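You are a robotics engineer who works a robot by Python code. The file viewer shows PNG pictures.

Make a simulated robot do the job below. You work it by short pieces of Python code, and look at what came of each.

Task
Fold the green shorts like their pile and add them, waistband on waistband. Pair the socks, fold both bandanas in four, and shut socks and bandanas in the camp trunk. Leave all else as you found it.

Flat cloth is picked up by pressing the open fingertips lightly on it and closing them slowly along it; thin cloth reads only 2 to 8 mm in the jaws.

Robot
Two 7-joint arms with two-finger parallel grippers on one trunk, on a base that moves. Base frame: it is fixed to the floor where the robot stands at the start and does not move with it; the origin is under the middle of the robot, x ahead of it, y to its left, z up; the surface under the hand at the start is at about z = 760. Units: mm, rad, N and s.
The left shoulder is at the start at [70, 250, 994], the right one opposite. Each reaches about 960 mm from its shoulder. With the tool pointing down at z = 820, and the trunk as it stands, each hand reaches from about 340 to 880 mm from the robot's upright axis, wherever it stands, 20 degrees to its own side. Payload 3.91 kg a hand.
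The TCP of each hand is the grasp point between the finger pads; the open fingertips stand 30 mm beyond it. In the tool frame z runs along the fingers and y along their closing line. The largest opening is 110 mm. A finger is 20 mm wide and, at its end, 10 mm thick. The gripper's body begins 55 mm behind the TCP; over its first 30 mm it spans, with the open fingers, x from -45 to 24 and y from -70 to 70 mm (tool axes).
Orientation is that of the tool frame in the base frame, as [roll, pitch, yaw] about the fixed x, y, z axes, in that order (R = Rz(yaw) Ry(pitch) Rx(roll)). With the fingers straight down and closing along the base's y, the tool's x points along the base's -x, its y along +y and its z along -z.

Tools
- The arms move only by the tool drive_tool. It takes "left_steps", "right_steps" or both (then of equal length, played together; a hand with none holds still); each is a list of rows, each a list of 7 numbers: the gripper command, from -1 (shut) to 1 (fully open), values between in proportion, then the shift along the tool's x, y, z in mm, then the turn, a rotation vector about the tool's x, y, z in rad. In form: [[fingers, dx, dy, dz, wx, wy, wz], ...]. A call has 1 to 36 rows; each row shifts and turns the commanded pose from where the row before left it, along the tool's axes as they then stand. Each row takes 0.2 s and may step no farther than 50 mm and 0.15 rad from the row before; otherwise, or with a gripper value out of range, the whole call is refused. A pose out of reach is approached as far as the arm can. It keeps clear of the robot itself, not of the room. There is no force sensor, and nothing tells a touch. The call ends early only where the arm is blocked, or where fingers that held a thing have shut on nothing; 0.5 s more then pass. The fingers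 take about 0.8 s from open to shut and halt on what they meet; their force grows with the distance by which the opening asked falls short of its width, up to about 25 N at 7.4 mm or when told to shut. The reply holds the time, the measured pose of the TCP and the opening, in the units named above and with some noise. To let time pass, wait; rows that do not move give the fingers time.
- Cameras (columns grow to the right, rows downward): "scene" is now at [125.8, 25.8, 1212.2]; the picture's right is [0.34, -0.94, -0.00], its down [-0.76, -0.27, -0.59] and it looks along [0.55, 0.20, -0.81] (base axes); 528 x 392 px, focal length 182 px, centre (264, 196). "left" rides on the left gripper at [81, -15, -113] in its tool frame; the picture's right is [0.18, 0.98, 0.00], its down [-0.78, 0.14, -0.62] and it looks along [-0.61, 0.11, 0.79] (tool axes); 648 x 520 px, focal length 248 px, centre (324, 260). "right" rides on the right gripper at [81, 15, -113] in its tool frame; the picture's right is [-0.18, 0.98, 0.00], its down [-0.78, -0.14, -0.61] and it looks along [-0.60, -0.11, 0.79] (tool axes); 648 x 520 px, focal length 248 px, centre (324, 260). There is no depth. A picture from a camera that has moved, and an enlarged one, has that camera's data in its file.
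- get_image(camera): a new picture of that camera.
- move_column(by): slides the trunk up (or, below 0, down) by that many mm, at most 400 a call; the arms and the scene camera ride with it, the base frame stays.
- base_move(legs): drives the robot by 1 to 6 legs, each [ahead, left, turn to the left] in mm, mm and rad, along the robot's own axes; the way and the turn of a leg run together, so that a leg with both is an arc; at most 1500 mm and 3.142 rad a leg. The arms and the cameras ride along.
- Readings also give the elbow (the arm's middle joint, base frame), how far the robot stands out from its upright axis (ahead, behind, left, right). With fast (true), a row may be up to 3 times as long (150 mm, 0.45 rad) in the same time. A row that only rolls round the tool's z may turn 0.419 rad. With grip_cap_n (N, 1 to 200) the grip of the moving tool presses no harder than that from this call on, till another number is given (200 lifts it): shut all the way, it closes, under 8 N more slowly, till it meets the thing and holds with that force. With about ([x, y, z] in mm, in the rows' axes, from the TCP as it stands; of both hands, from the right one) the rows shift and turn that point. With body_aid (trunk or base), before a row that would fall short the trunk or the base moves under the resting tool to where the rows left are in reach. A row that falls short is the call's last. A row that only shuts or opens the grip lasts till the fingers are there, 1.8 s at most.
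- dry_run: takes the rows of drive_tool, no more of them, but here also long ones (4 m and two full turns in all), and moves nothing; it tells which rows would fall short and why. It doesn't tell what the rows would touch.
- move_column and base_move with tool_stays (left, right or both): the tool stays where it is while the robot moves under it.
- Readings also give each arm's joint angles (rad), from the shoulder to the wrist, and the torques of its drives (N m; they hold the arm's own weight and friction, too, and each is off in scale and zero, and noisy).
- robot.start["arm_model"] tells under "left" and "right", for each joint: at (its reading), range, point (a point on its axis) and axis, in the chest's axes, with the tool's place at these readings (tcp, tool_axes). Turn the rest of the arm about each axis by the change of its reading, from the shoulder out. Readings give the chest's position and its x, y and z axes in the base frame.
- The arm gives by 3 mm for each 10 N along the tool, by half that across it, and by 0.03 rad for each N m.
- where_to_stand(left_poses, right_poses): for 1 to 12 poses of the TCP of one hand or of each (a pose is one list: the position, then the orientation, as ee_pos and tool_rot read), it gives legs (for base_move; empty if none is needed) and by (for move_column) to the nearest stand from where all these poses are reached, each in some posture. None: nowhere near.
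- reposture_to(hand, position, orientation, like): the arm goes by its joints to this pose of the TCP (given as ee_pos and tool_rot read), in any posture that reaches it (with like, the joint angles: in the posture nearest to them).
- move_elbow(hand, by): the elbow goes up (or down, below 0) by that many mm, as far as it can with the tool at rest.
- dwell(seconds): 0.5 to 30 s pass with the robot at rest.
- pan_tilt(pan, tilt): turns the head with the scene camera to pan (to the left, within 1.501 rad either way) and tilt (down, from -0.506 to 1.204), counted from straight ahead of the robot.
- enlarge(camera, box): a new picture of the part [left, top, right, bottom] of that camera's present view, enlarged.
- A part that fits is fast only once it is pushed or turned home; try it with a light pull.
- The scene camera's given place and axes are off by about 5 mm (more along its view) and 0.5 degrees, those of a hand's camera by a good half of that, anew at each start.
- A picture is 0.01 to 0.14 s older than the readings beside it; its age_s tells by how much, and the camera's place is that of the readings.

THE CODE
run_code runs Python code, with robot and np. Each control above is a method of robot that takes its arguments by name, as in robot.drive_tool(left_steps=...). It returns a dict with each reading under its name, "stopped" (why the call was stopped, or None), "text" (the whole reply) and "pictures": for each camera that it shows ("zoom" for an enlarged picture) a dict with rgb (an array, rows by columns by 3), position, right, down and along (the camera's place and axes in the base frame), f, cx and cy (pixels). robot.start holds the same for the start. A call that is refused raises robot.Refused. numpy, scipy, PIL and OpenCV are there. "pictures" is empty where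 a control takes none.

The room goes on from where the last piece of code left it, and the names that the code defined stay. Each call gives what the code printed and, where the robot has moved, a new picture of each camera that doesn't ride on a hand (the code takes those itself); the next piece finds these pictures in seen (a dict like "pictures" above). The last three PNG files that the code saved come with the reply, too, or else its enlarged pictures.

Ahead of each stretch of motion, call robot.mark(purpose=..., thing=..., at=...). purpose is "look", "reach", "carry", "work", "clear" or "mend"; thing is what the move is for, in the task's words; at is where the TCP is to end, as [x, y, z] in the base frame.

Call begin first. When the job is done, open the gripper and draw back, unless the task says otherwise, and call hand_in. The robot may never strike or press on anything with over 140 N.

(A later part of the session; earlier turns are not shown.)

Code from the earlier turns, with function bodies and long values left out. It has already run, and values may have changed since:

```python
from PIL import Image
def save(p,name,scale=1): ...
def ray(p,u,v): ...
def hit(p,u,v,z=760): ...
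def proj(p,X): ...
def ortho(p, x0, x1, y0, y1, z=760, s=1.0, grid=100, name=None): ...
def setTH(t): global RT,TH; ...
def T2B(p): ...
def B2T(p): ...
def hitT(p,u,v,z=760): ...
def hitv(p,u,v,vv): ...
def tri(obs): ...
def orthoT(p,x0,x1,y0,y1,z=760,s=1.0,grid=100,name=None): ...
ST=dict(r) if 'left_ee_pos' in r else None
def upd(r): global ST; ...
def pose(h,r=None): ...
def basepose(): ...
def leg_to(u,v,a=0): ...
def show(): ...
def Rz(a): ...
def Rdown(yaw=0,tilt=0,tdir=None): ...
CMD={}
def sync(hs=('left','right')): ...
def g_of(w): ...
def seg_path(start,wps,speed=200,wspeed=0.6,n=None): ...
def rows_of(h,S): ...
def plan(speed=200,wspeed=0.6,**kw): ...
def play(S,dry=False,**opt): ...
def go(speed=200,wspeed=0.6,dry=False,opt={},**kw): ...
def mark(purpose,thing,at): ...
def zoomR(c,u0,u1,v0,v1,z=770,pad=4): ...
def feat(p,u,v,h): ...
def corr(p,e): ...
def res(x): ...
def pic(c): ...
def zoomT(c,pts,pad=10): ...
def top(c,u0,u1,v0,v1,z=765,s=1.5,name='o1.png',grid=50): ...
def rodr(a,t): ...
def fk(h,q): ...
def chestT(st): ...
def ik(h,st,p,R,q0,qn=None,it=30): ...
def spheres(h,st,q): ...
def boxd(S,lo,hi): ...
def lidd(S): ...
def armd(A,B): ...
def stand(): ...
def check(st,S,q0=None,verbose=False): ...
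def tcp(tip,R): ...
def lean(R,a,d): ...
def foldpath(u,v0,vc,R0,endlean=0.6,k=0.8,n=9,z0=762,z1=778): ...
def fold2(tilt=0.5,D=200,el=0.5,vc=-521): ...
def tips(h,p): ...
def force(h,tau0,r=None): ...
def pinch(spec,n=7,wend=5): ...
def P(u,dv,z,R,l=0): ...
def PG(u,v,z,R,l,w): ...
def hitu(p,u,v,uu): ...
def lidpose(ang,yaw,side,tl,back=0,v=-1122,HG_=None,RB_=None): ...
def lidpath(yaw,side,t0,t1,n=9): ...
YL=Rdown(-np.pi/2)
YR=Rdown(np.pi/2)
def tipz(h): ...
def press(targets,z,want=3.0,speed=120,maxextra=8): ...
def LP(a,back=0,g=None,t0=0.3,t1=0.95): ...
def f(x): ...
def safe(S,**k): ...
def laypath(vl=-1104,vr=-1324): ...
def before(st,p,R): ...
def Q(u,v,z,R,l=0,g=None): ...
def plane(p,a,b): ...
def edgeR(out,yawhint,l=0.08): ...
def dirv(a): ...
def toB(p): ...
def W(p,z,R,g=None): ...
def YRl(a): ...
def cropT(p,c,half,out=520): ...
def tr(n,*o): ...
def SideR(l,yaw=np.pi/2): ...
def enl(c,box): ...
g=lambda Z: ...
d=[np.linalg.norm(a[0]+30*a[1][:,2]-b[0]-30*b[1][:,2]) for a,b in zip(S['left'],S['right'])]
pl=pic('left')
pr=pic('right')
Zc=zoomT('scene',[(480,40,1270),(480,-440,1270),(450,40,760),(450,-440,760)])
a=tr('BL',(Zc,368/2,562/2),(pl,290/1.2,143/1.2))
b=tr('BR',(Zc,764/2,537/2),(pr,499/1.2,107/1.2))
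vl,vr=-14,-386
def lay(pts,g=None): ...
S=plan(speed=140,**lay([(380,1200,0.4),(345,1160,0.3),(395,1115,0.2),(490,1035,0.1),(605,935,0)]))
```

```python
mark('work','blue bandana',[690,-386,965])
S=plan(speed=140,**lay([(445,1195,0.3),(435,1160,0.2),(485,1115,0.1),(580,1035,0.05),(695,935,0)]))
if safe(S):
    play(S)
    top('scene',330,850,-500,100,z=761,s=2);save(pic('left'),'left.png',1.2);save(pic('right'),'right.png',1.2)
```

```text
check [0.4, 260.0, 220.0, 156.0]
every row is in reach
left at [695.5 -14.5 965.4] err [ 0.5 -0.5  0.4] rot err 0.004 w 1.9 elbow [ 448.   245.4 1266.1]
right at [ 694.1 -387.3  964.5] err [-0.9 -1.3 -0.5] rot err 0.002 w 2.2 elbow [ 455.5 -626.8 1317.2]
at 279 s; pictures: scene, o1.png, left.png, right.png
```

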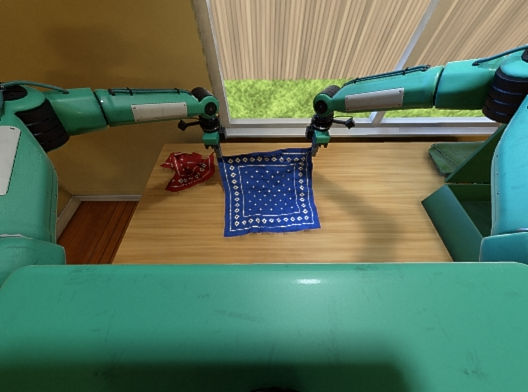

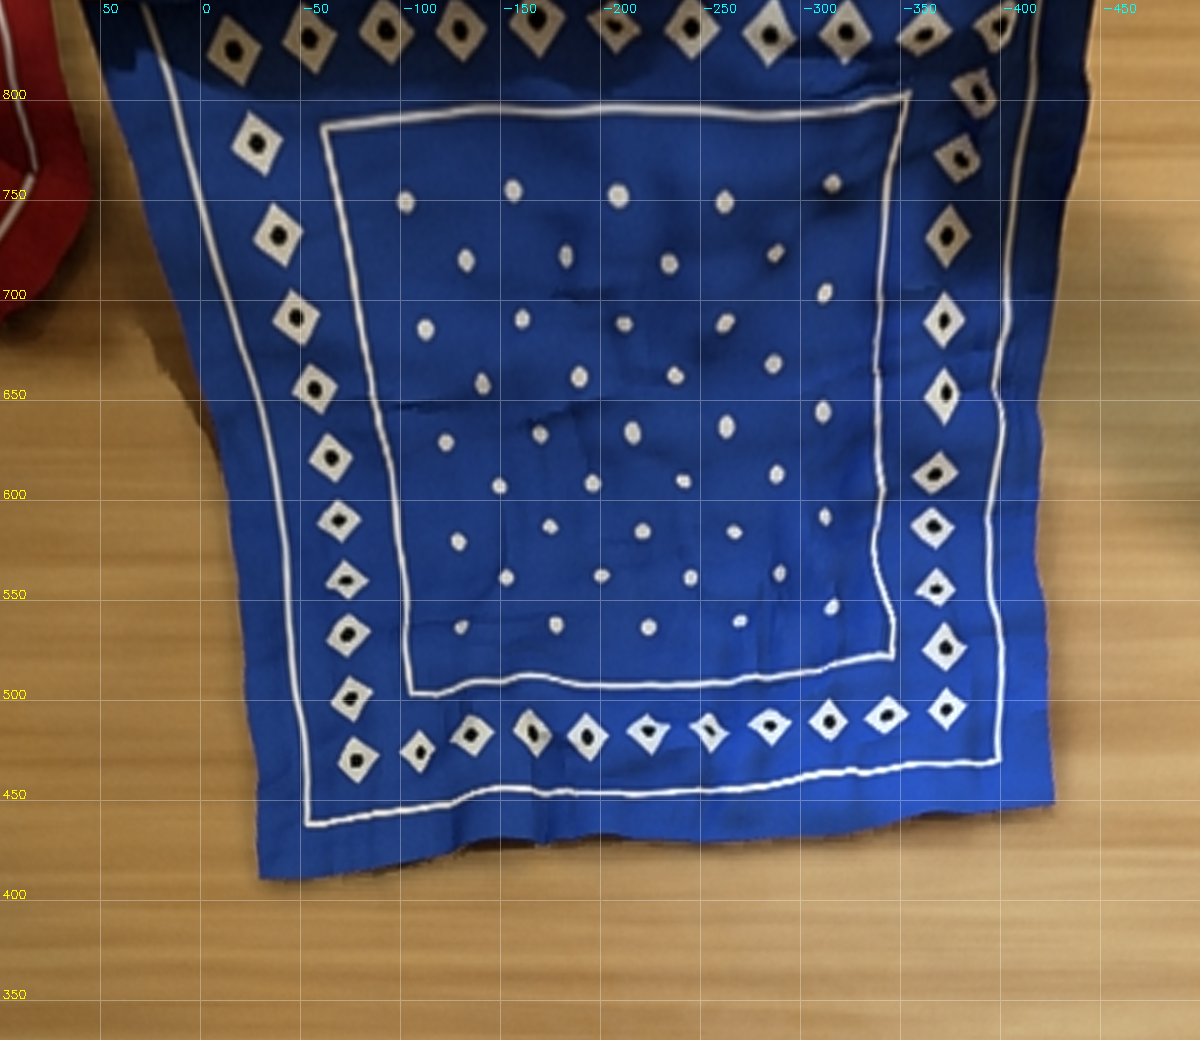

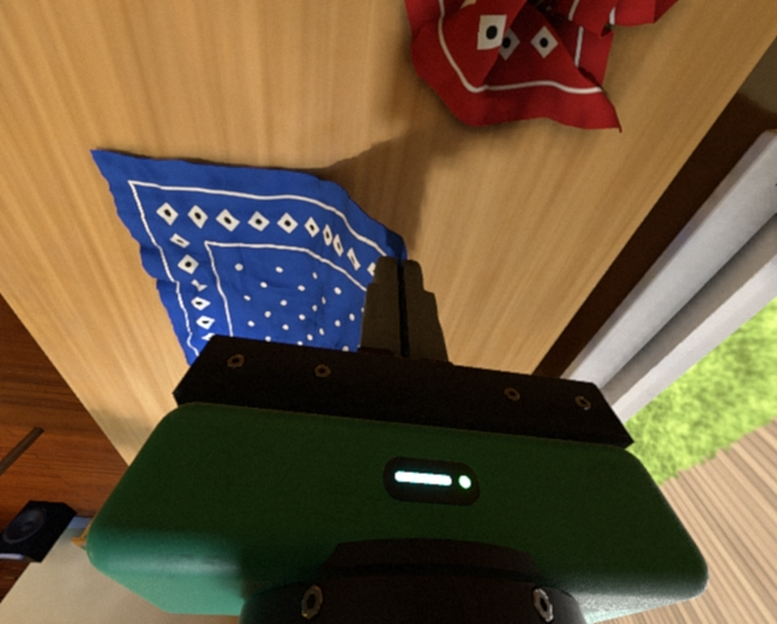

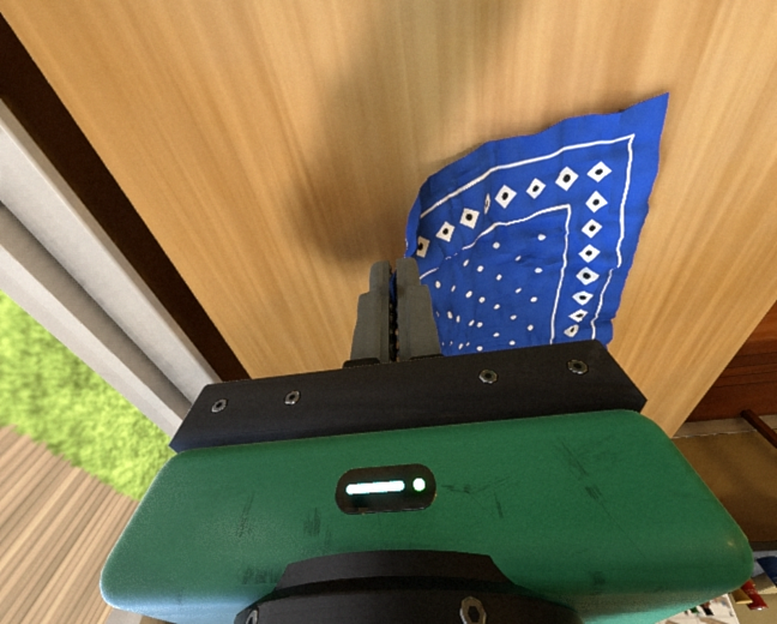

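```python
def halfpath(cl,cr,pts,g=None,dl=17,dr=13,side=13):
    cl=np.array([*cl,0.]);cr=np.array([*cr,0.]);e=(cl-cr)/np.linalg.norm(cl-cr);n=np.array([e[1],-e[0],0]);a=np.arctan2(n[1],n[0])
    out={}
    for h,c,Y,d,s in(('left',cl,YL,dl,-1),('right',cr,YR,dr,1)):
        out[h]=[W(c+s*side*e+n*(d+x),z,lean(Rz(a)@Y,l,a),gg) for x,z,l,gg in pts]
    return out
cl,cr=(411,-29),(448,-427)
mark('work','blue bandana',[445,-414,797])
S=plan(speed=120,**halfpath(cl,cr,[(175,935,0.05,None),(85,870,0.3,None),(25,805,0.5,None),(0,772,0.6,None)]))
if safe(S):
    play(S)
    top('scene',330,750,-500,100,z=763,s=2);save(pic('left'),'left.png',1.2);save(pic('right'),'right.png',1.2)
```

```text
check [0.5, 269.0, 217.0, 82.0]
every row is in reach
left at [413.3 -42.9 796.9] err [ 1.1 -0.9  0.1] rot err 0.002 w 1.9 elbow [ 398.6  272.6 1106.1]
right at [ 441.7 -415.7  796.9] err [-1.1 -1.2  0.1] rot err 0.003 w 2.2 elbow [ 347.3 -747.4 1138.2]
at 283 s; pictures: scene, o1.png, left.png, right.png
```

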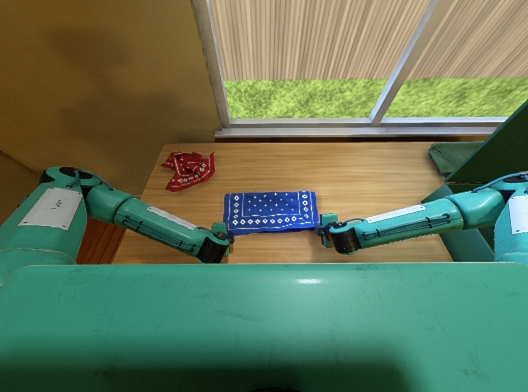

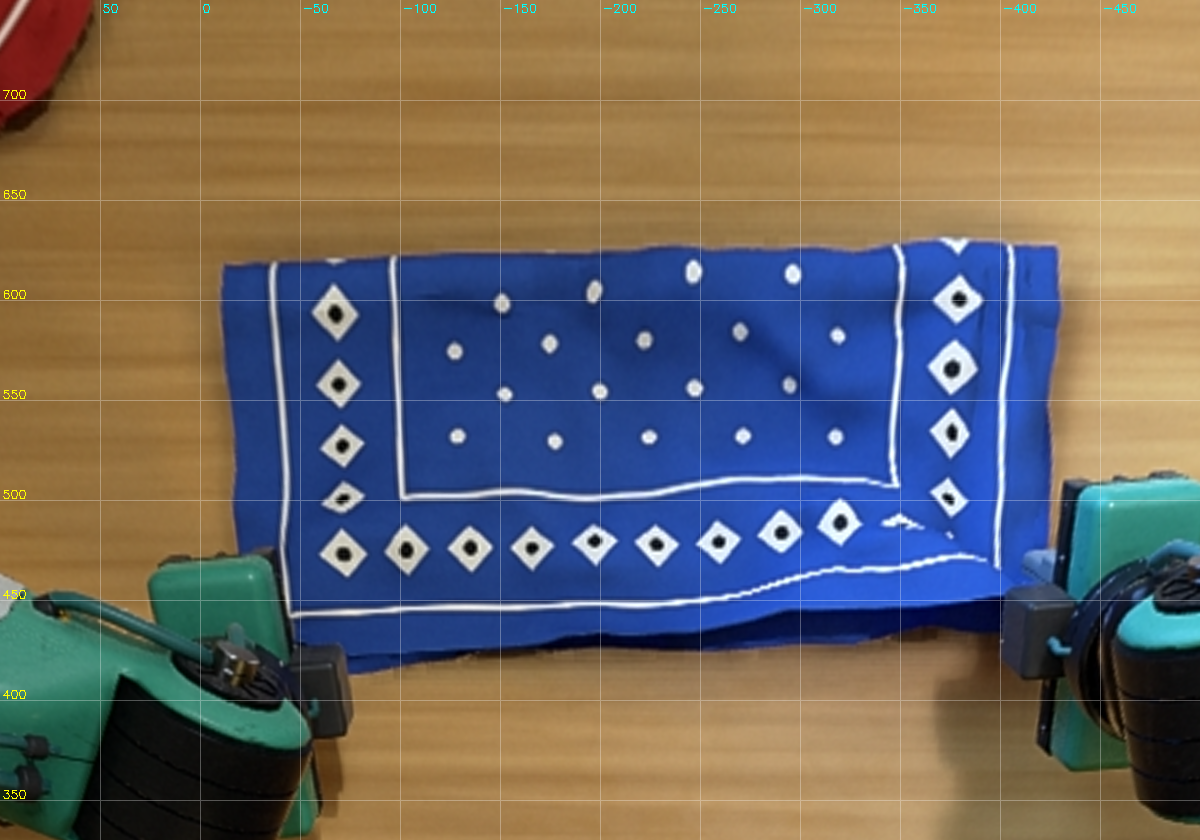

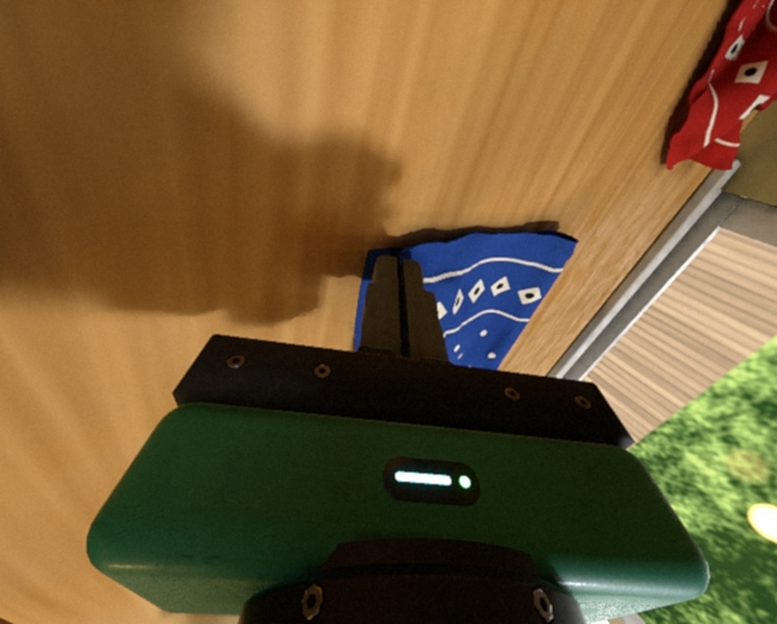

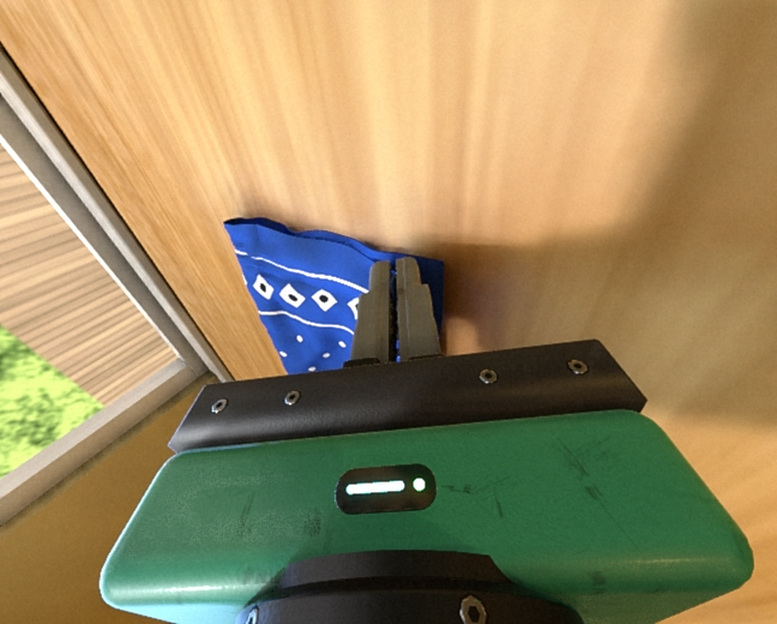

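```python
mark('clear','blue bandana',[420,-414,860])
play(plan(speed=50,**halfpath(cl,cr,[(-7,773,0.5,g_of(18)),(-40,776,0.4,g_of(24))])))
def fold3(far,near,uf=598,un=432,v0=-45,v1=-400,tn=0.25,tf=0.0,el=0.5):
    out={}
    for h,u,t in((far,uf,tf),(near,un,tn)):
        L=[]
        for s in np.linspace(0,1,7):
            th=np.pi*s;R=lean(Rdown(0,t),el*np.clip((s-0.3)/0.6,0,1),np.pi/2);r=(v0-v1)/2
            L.append((tcp([u,(v0+v1)/2+r*np.cos(th),762+10*s+0.8*r*np.sin(th)],R),R,-1))
        out[h]=L
    return out
q0={h:ST[h+'_joint angles'] for h in('left','right')}
for far,near in(('left','right'),('right','left')):
    for tn,tf in((0.25,0),(0.1,-0.15),(0.35,0)):
        for el in(0.5,0.25):
            print(far,tn,tf,el,[float(x) for x in check(stand(),fold3(far,near,tn=tn,tf=tf,el=el),q0)])
```

```text
left at [378.6 -45.7 803.1] err [ 1.  -0.5 -0.5] rot err 0.005 w 22.8 elbow [ 396.4  281.  1113. ]
right at [ 407.2 -418.9  804.3] err [-1.1 -1.3  0.7] rot err 0.001 w 23.0 elbow [ 344.8 -753.6 1151.9]
left 0.25 0 0.5 [260.4, 45.0, 231.0, 120.0]
left 0.25 0 0.25 [92.5, 45.0, 221.0, 120.0]
left 0.1 -0.15 0.5 [250.0, 52.0, 228.0, 139.0]
left 0.1 -0.15 0.25 [179.5, 51.0, 219.0, 139.0]
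left 0.35 0 0.5 [260.4, 57.0, 233.0, 109.0]
left 0.35 0 0.25 [92.5, 57.0, 222.0, 109.0]
right 0.25 0 0.5 [72.1, 16.0, 220.0, 120.0]
right 0.25 0 0.25 [1.1, 45.0, 219.0, 120.0]
right 0.1 -0.15 0.5 [76.9, 8.0, 223.0, 139.0]
right 0.1 -0.15 0.25 [0.4, 51.0, 220.0, 139.0]
right 0.35 0 0.5 [69.3, 34.0, 220.0, 109.0]
right 0.35 0 0.25 [3.7, 56.0, 219.0, 109.0]
at 284 s; pictures: scene
```

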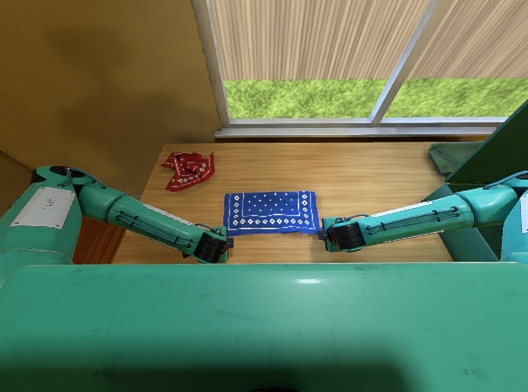

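```python
top('scene',330,750,-500,100,z=764,s=2)
top('left',380,660,-150,40,z=764,s=3,name='o2.png');top('right',400,680,-480,-300,z=764,s=3,name='o3.png');
```

```text
at 284 s; pictures: o1.png, o2.png, o3.png
```

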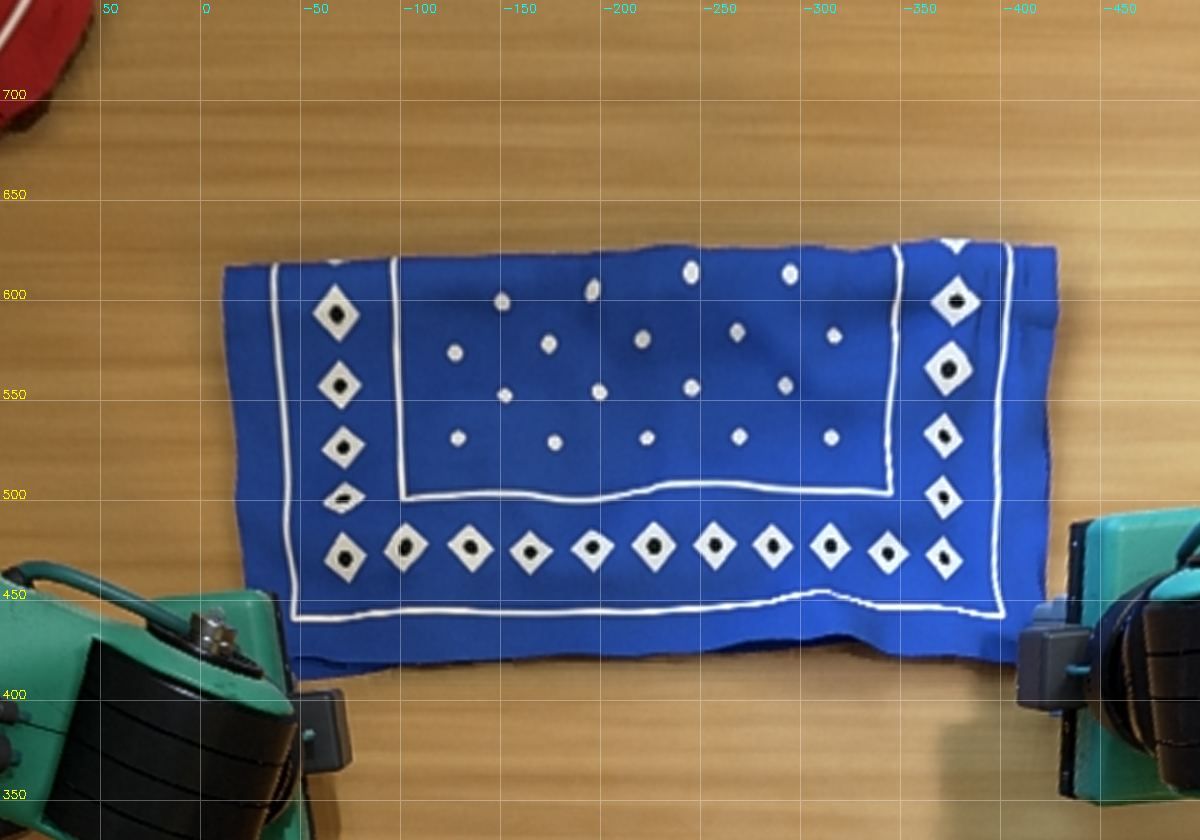

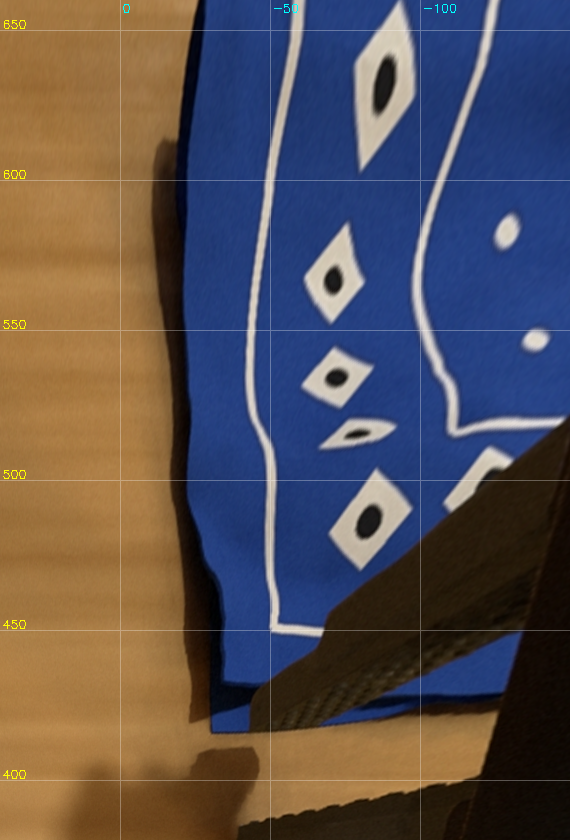

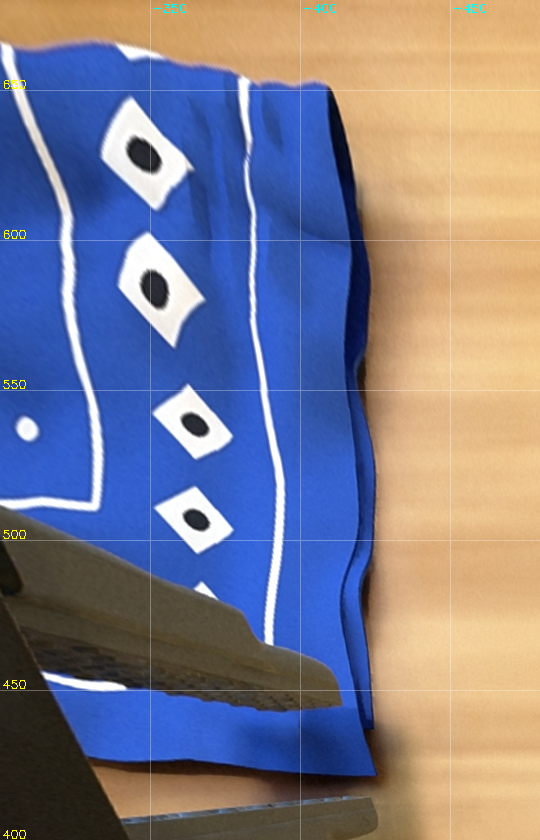

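```python
ol=np.pi/2+0.05
Rn=lean(edgeR(ol,0,0.03),0.2,0);Rf=lean(edgeR(ol,0,0.03),-0.15,0)
gn=np.array([443,-39,0.]);gf=np.array([583,-30,0.])
mark('reach','blue bandana',gf+[0,0,860])
S=plan(left=[W([390,-35],835,lean(Rdown(-1.1),0.3,0)),W(gn,835,Rn,g_of(38))],right=[W([420,-400],850,lean(Rdown(1.3),0.25,0)),W([570,-250],870,Rdown(0.6)),W(gf,835,Rf,g_of(38))],speed=200,wspeed=0.7)
if safe(S):
    play(S)
    top('left',380,520,-120,40,z=764,s=4,name='o2.png',grid=20);top('right',520,660,-120,40,z=766,s=4,name='o3.png',grid=20);
```

```text
check [0.4, 39.0, 217.0, 82.0]
every row is in reach
left at [437.8 -38.3 864.4] err [ 0.8 -0.2  0. ] rot err 0.003 w 37.9 elbow [ 345.4  329.3 1104. ]
right at [587.  -29.6 864.7] err [-0.4 -0.5  0. ] rot err 0.005 w 37.2 elbow [ 469.5 -360.2 1122.8]
at 289 s; pictures: scene, o2.png, o3.png
```

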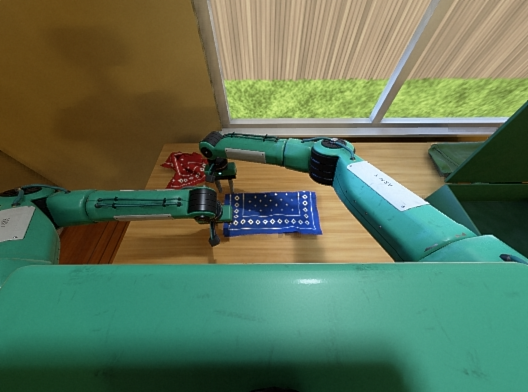

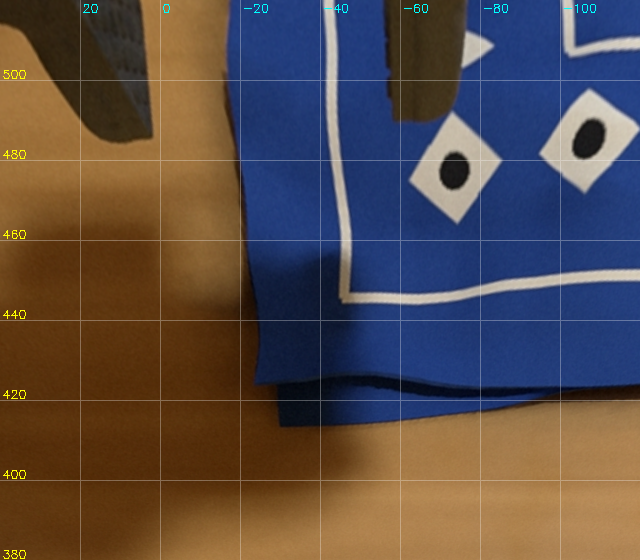

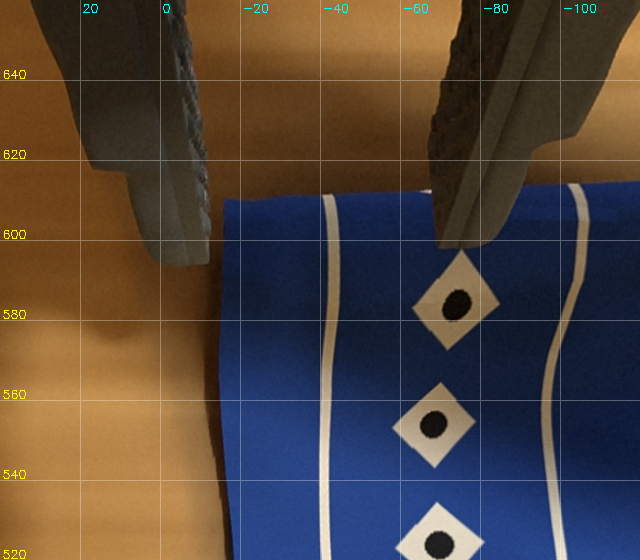

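```python
def grab(spec,z,wend=3,n=5,speed=80):
    """spec: hand->(point,R,out angle)"""
    press({h:(*s[0][:2],s[1]) for h,s in spec.items()},z,speed=speed)
    e={h:pose(h)[0][2]-CMD[h][0][2] for h in spec};print({h:tipz(h) for h in spec})
    if min(e.values())<0.8: print('no contact',e);return False
    pinch({h:(-dirv(s[2]),max(-2,e[h]-3)) for h,s in spec.items()},n=n,wend=wend)
    return min(ST[h+'_gripper_width'] for h in spec)>0.8
gn=np.array([441,-38,0.]);gf=np.array([587,-28,0.])
mark('reach','blue bandana',gf+[0,0,790])
if grab({'left':(gn,Rn,ol),'right':(gf,Rf,ol)},{'left':761,'right':758}):
    tn,tf=tipz('left'),tipz('right')
    mark('work','blue bandana',[590,-150,920])
    Rn0=Rdown(0.02,0.2);Rf0=Rdown(0.02,-0.15)
    go(left=[W(tn+[1,-25,0],830,Rn0),W(tn+[3,-100,0],895,Rn0)],right=[W(tf+[1,-25,0],830,Rf0),W(tf+[3,-100,0],895,Rf0)],speed=120)
save(pic('left'),'left.png',1.2);save(pic('right'),'right.png',1.2)
```

```text
left at [435.7 -37.5 793.4] err [ 0.7 -0.4  3. ] rot err 0.005 w 37.7 elbow [ 335.6  320.1 1074.9]
right at [590.8 -27.4 792.2] err [-0.6 -0.3  4.5] rot err 0.009 w 37.2 elbow [ 449.2 -334.2 1092.1]
{'left': array([441.8, -38.5, 764. ]), 'right': array([586.6, -28.5, 762.5])}
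left at [436.7 -53.8 794.2] err [0.8 0.8 3.8] rot err 0.009 w 7.7 elbow [ 347.3  306.4 1070.1]
right at [591.5 -43.  793. ] err [-0.8  1.6  3.8] rot err 0.008 w 3.4 elbow [ 455.  -355.9 1090.2]
left at [ 440.7 -155.1  924.6] err [ 0.7 -0.3  0.2] rot err 0.004 w 2.6 elbow [ 431.1  212.1 1095.9]
right at [ 594.  -144.3  925.1] err [-0.8 -0.7  0.4] rot err 0.005 w 3.4 elbow [ 486.8 -488.1 1151.9]
at 295 s; pictures: scene, left.png, right.png
```

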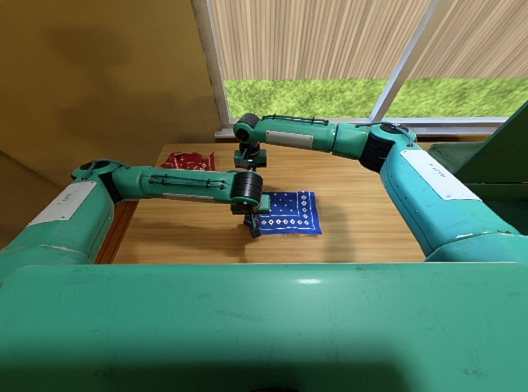

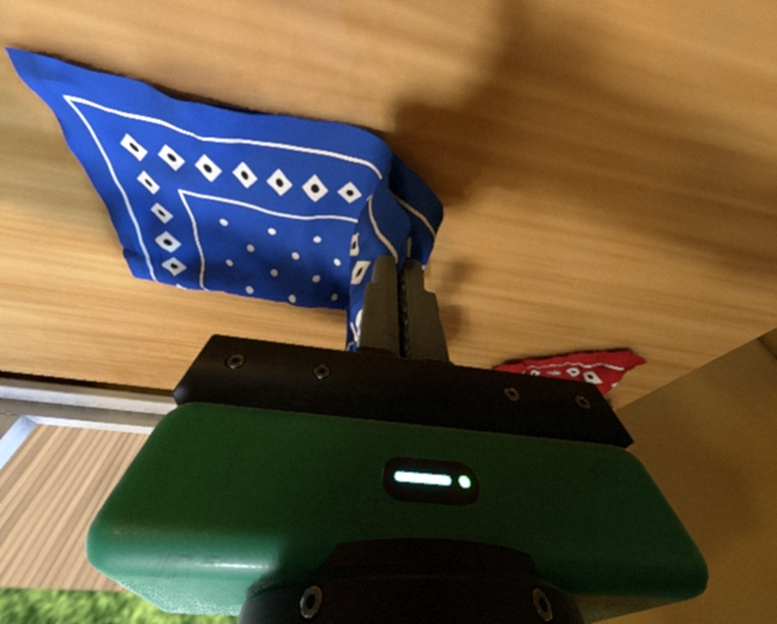

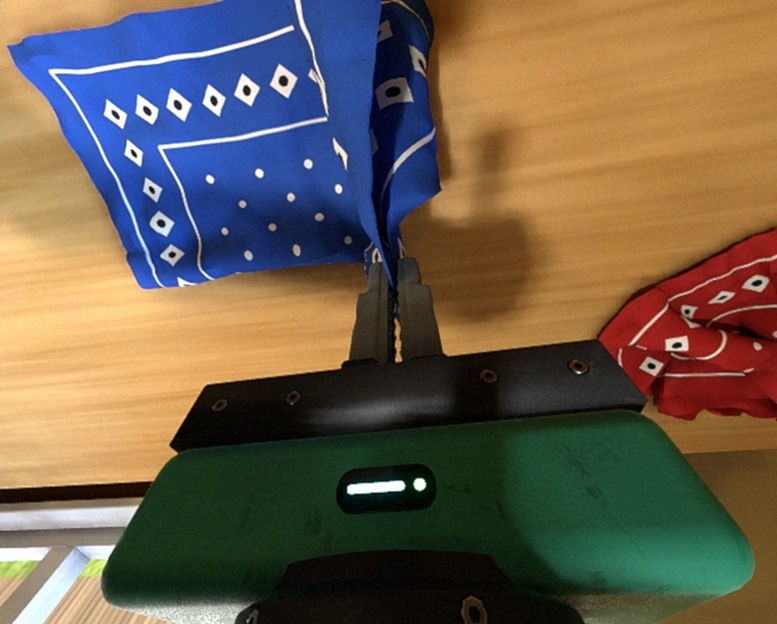

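```python
G=lambda Z,k=0.65:(255*(Z['rgb']/255.)**k).astype(np.uint8)
Image.fromarray(G(enl('left',[250,80,420,260]))).resize((972,780)).save('z1.png')
Image.fromarray(G(enl('right',[220,0,460,260]))).resize((972,780)).save('z2.png')
save(zoomR('scene',380,640,-300,0,z=820),'z3.png',2)
```

```text
at 295 s; pictures: z1.png, z2.png, z3.png
```

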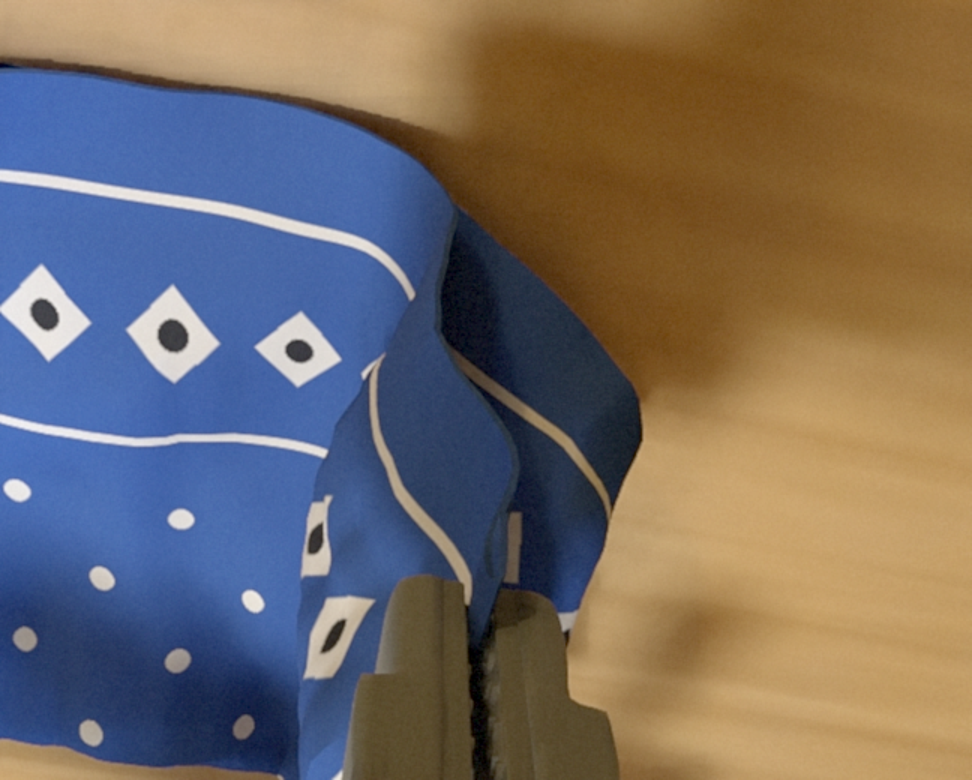

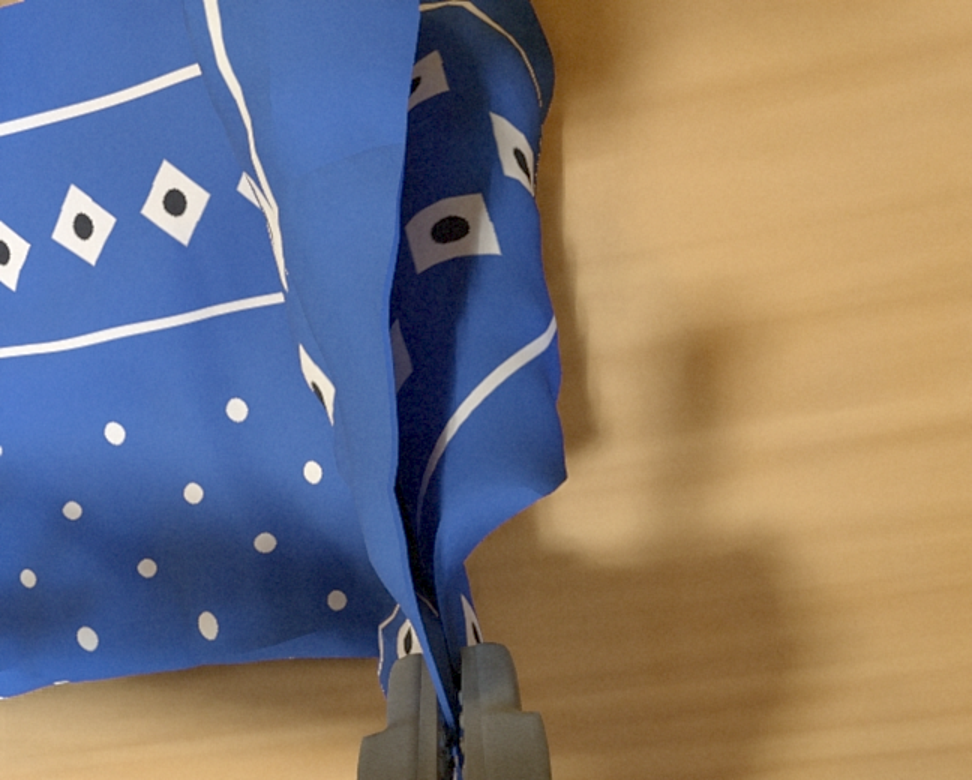

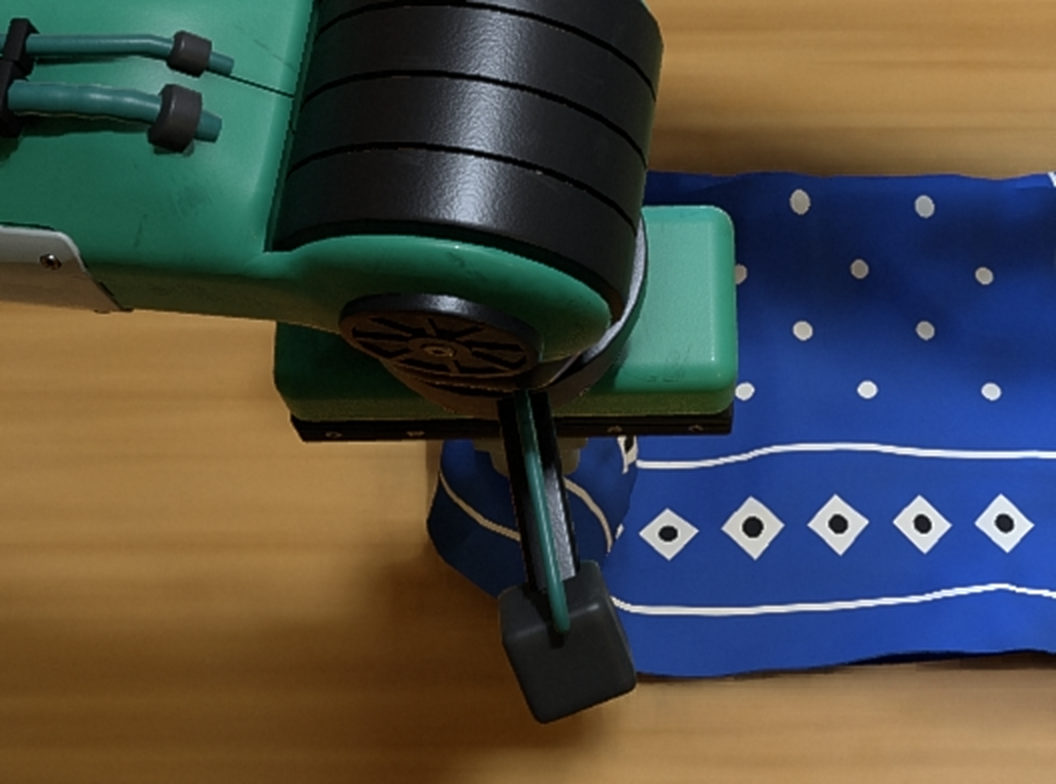

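```python
mark('work','blue bandana',[596,-400,803])
def ll(R,a): return lean(R,a,np.pi/2)
Rn0=Rdown(0,0.15);Rf0=Rdown(0,-0.17)
S=plan(left=[W([446,-235],912,Rn0),W([448,-335],850,ll(Rn0,0.12)),W([449,-393],776,ll(Rn0,0.22))],right=[W([593,-230],912,Rf0),W([595,-335],850,ll(Rf0,0.2)),W([596,-394],778,ll(Rf0,0.35))],speed=120)
if safe(S):
    play(S)
    save(pic('left'),'left.png',1.2);save(pic('right'),'right.png',1.2)
```

```text
check [0.4, 43.0, 223.0, 142.0]
every row is in reach
left at [ 445.2 -401.2  804.4] err [ 0.7 -1.7 -0.5] rot err 0.006 w 2.6 elbow [ 424.   -75.4 1049.9]
right at [ 600.3 -404.7  806.6] err [-0.8 -0.6  0.8] rot err 0.004 w 3.4 elbow [ 368.  -706.8 1097. ]
at 300 s; pictures: scene, left.png, right.png
```

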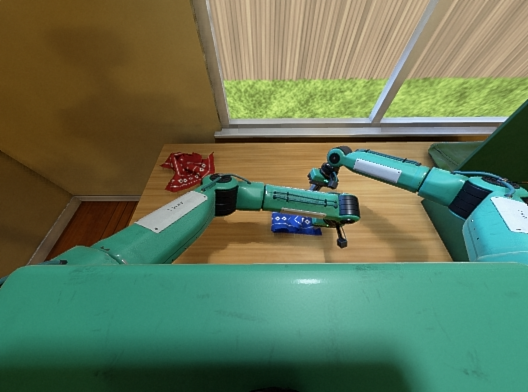

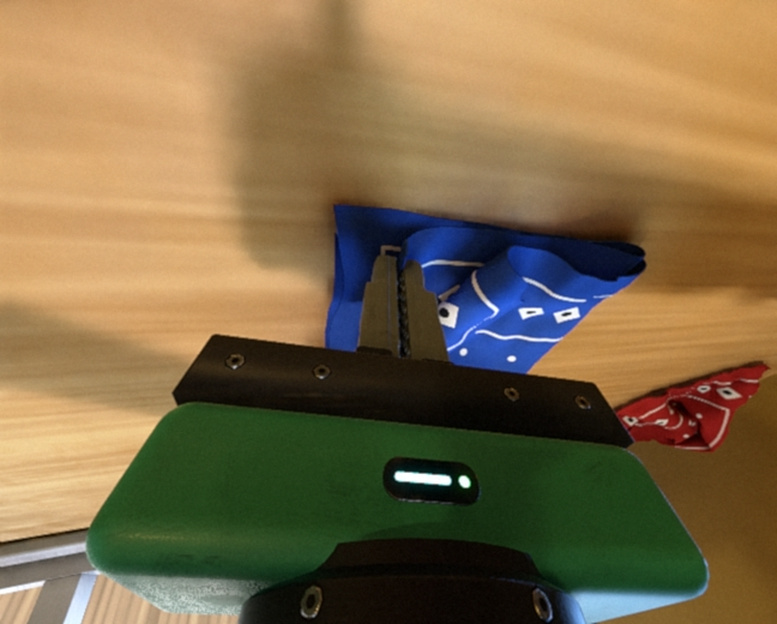

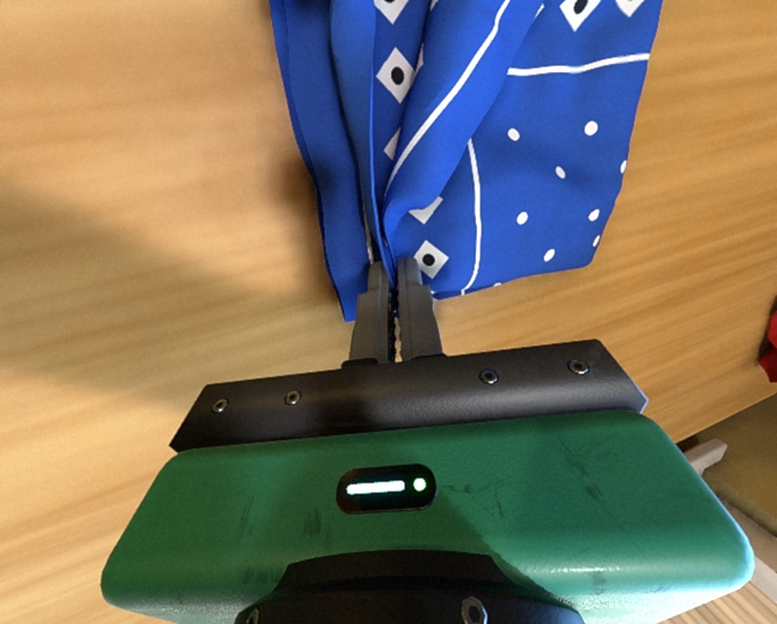

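```python
mark('clear','blue bandana',[600,-440,870])
S=plan(speed=55,left=[W([449,-401],774,ll(Rn0,0.15),g_of(20)),W([449,-438],775,ll(Rn0,-0.02),g_of(26))],right=[W([596,-402],777,ll(Rf0,0.28),g_of(20)),W([596,-438],778,ll(Rf0,0.15),g_of(26))])
if safe(S):
    play(S)
    S=plan(speed=190,left=[W([445,-430],830,Rn0),W([440,-250],880,Rdown(0,0.05),g_of(34))],right=[W([600,-450],840,Rf0),W([630,-470],900,Rdown(0.7),g_of(40))])
    if safe(S): play(S)
    save(pic('left'),'left.png',1.2)
    top('left',380,660,-470,-170,z=772,s=3,name='o2.png');top('right',380,660,-470,-170,z=772,s=3,name='o3.png')
```

```text
check [0.3, 43.0, 222.0, 161.0]
every row is in reach
left at [ 445.9 -438.2  804.3] err [ 1.3 -0.8 -0.4] rot err 0.005 w 24.7 elbow [ 421.   -65.8 1040. ]
right at [ 599.9 -442.5  807.5] err [-1.2 -0.1  0.3] rot err 0.002 w 25.2 elbow [ 374.8 -711.6 1116.1]
check [0.3, 47.0, 217.0, 150.0]
every row is in reach
left at [ 439.6 -250.1  909.9] err [ 1.1 -0.1 -0.1] rot err 0.006 w 33.6 elbow [ 452.4  119.5 1074.2]
right at [ 629.3 -470.9  930.5] err [-0.7 -0.9  0.5] rot err 0.005 w 40.3 elbow [ 374.6 -737.3 1183. ]
at 304 s; pictures: scene, left.png, o2.png, o3.png
```

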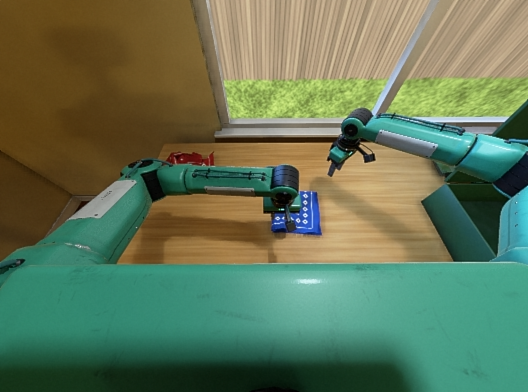

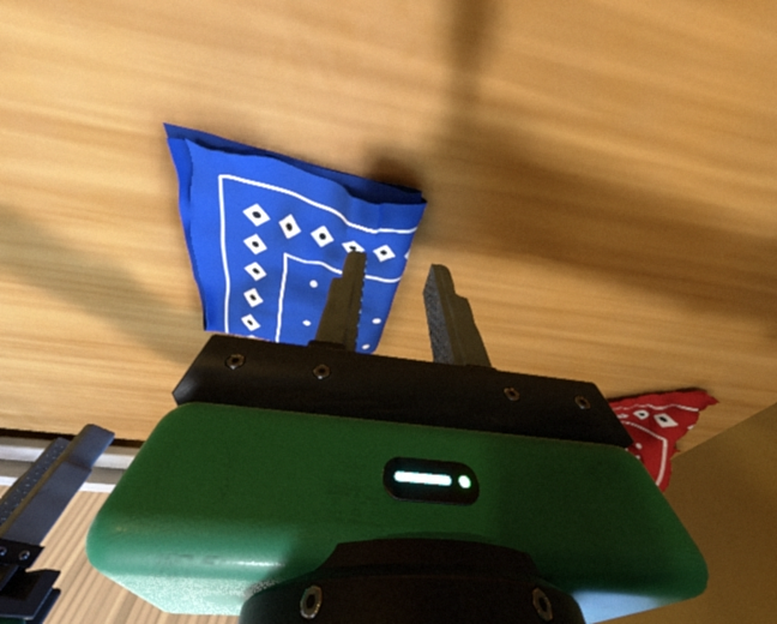

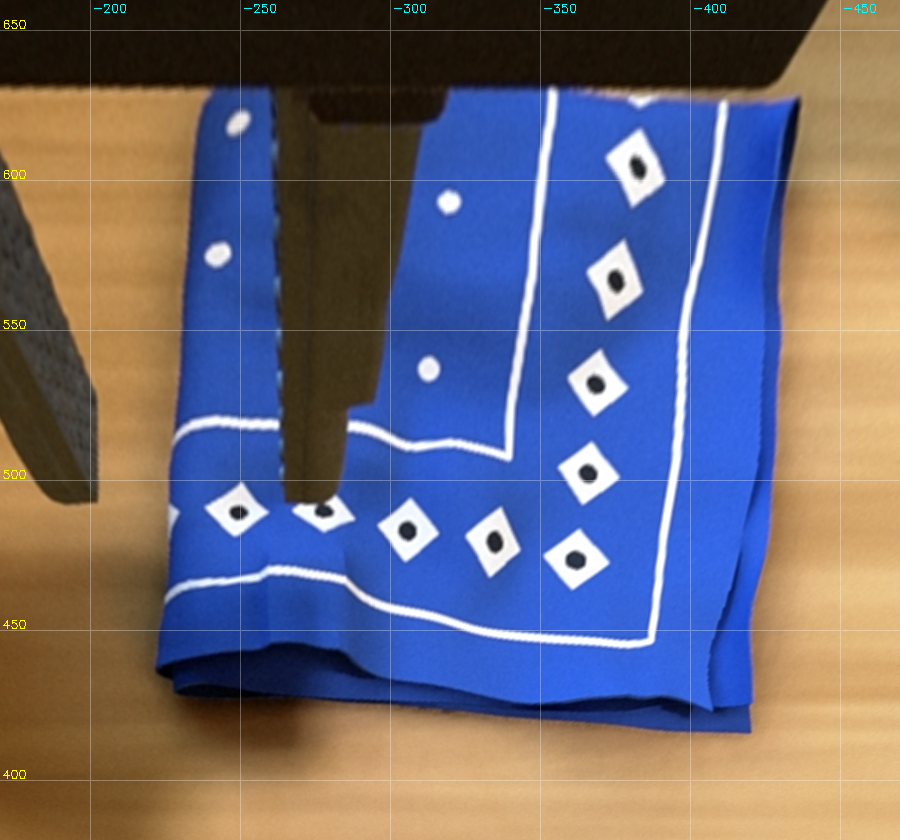

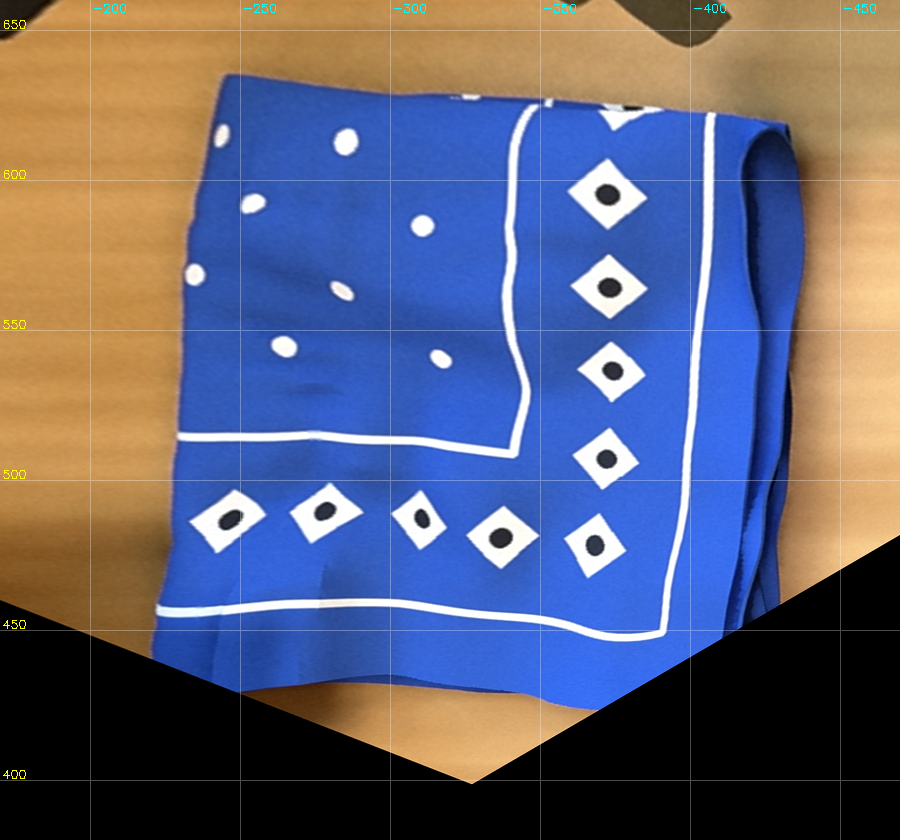

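```python
ol=np.pi/2-0.09
Rn=edgeR(ol,0,0.07);Rf=edgeR(ol,3.1,0.07)
gn=np.array([453,-239,0.]);gf=np.array([603,-252,0.])
mark('reach','blue bandana',gf+[0,0,860])
S=plan(left=[W(gn,835,Rn,g_of(46))],right=[W([625,-380],880,Rdown(1.9)),W(gf,835,Rf,g_of(46))],speed=200,wspeed=0.72)
if safe(S):
    play(S)
    top('left',400,540,-310,-170,z=768,s=4,name='o2.png',grid=20);top('right',530,670,-320,-180,z=770,s=4,name='o3.png',grid=20);
```

```text
check [0.5, 42.0, 216.0, 155.0]
every row is in reach
left at [ 454.5 -236.8  864.6] err [ 1.3  0.1 -0.3] rot err 0.004 w 45.6 elbow [ 436.3  146.9 1057.1]
right at [ 602.7 -250.5  865.5] err [-0.5 -0.6  0.6] rot err 0.003 w 46.3 elbow [ 473.  -569.1 1160. ]
at 309 s; pictures: scene, o2.png, o3.png
```

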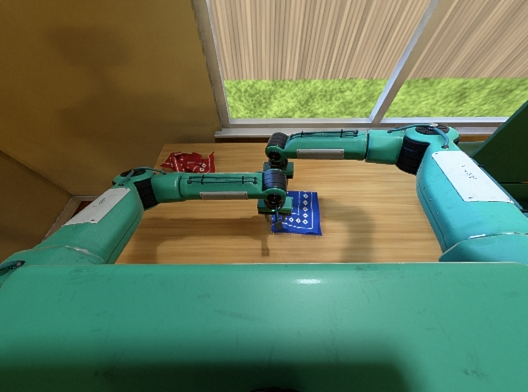

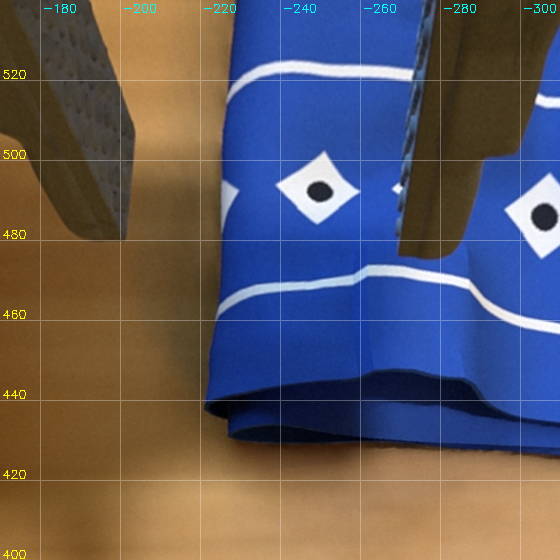

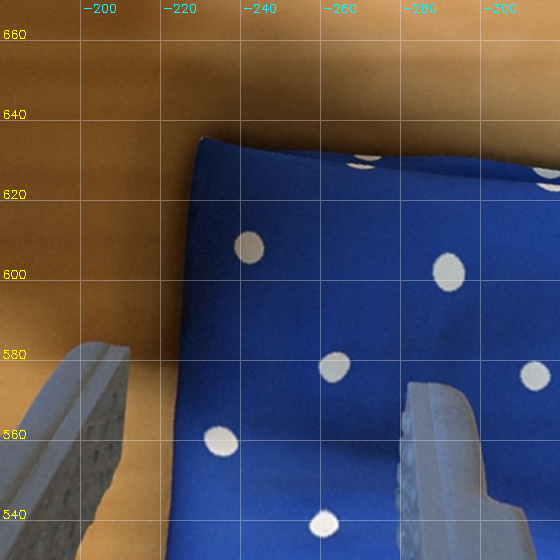

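```python
gn=np.array([454,-239,0.]);gf=np.array([609,-243,0.])
mark('reach','blue bandana',gf+[0,0,790])
if grab({'left':(gn,Rn,ol),'right':(gf,Rf,ol)},{'left':760,'right':758},wend=6,n=6):
    tn,tf=tipz('left'),tipz('right')
    mark('carry','blue bandana',[607,-340,1010])
    Rn0=Rdown(-0.03);Rf0=Rdown(np.pi-0.03)
    go(left=[W(tn+[0,-22,0],835,Rn0),W(tn+[0,-70,0],920,Rn0),W(tn+[0,-85,0],985,Rn0)],right=[W(tf+[0,-22,0],835,Rf0),W(tf+[0,-70,0],920,Rf0),W(tf+[0,-85,0],985,Rf0)],speed=120)
save(pic('left'),'left.png',1.2);save(pic('right'),'right.png',1.2)
```

```text
left at [ 454.9 -237.4  793.6] err [ 0.7 -0.5  3.7] rot err 0.005 w 45.4 elbow [ 420.6  142.2 1029. ]
right at [ 608.6 -241.3  792.1] err [-0.6 -0.4  4.2] rot err 0.004 w 45.8 elbow [ 468.6 -544.2 1121. ]
{'left': array([ 454.9, -239.6,  763.7]), 'right': array([ 608.5, -243.4,  762.2])}
left at [ 454.1 -256.6  795.3] err [1.7 0.2 4.7] rot err 0.007 w 7.0 elbow [ 423.8  122.9 1025.9]
right at [ 606.3 -259.2  793.1] err [-1.1  1.6  4. ] rot err 0.006 w 8.6 elbow [ 464.5 -560.6 1123.1]
left at [ 455.  -344.3 1013.7] err [ 0.9 -0.7 -1.3] rot err 0.004 w 5.0 elbow [ 486.6   20.9 1150. ]
right at [ 605.2 -346.4 1015.2] err [-1.  -0.3  0.2] rot err 0.002 w 4.1 elbow [ 434.  -674.3 1242.9]
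at 321 s; pictures: scene, left.png, right.png
```

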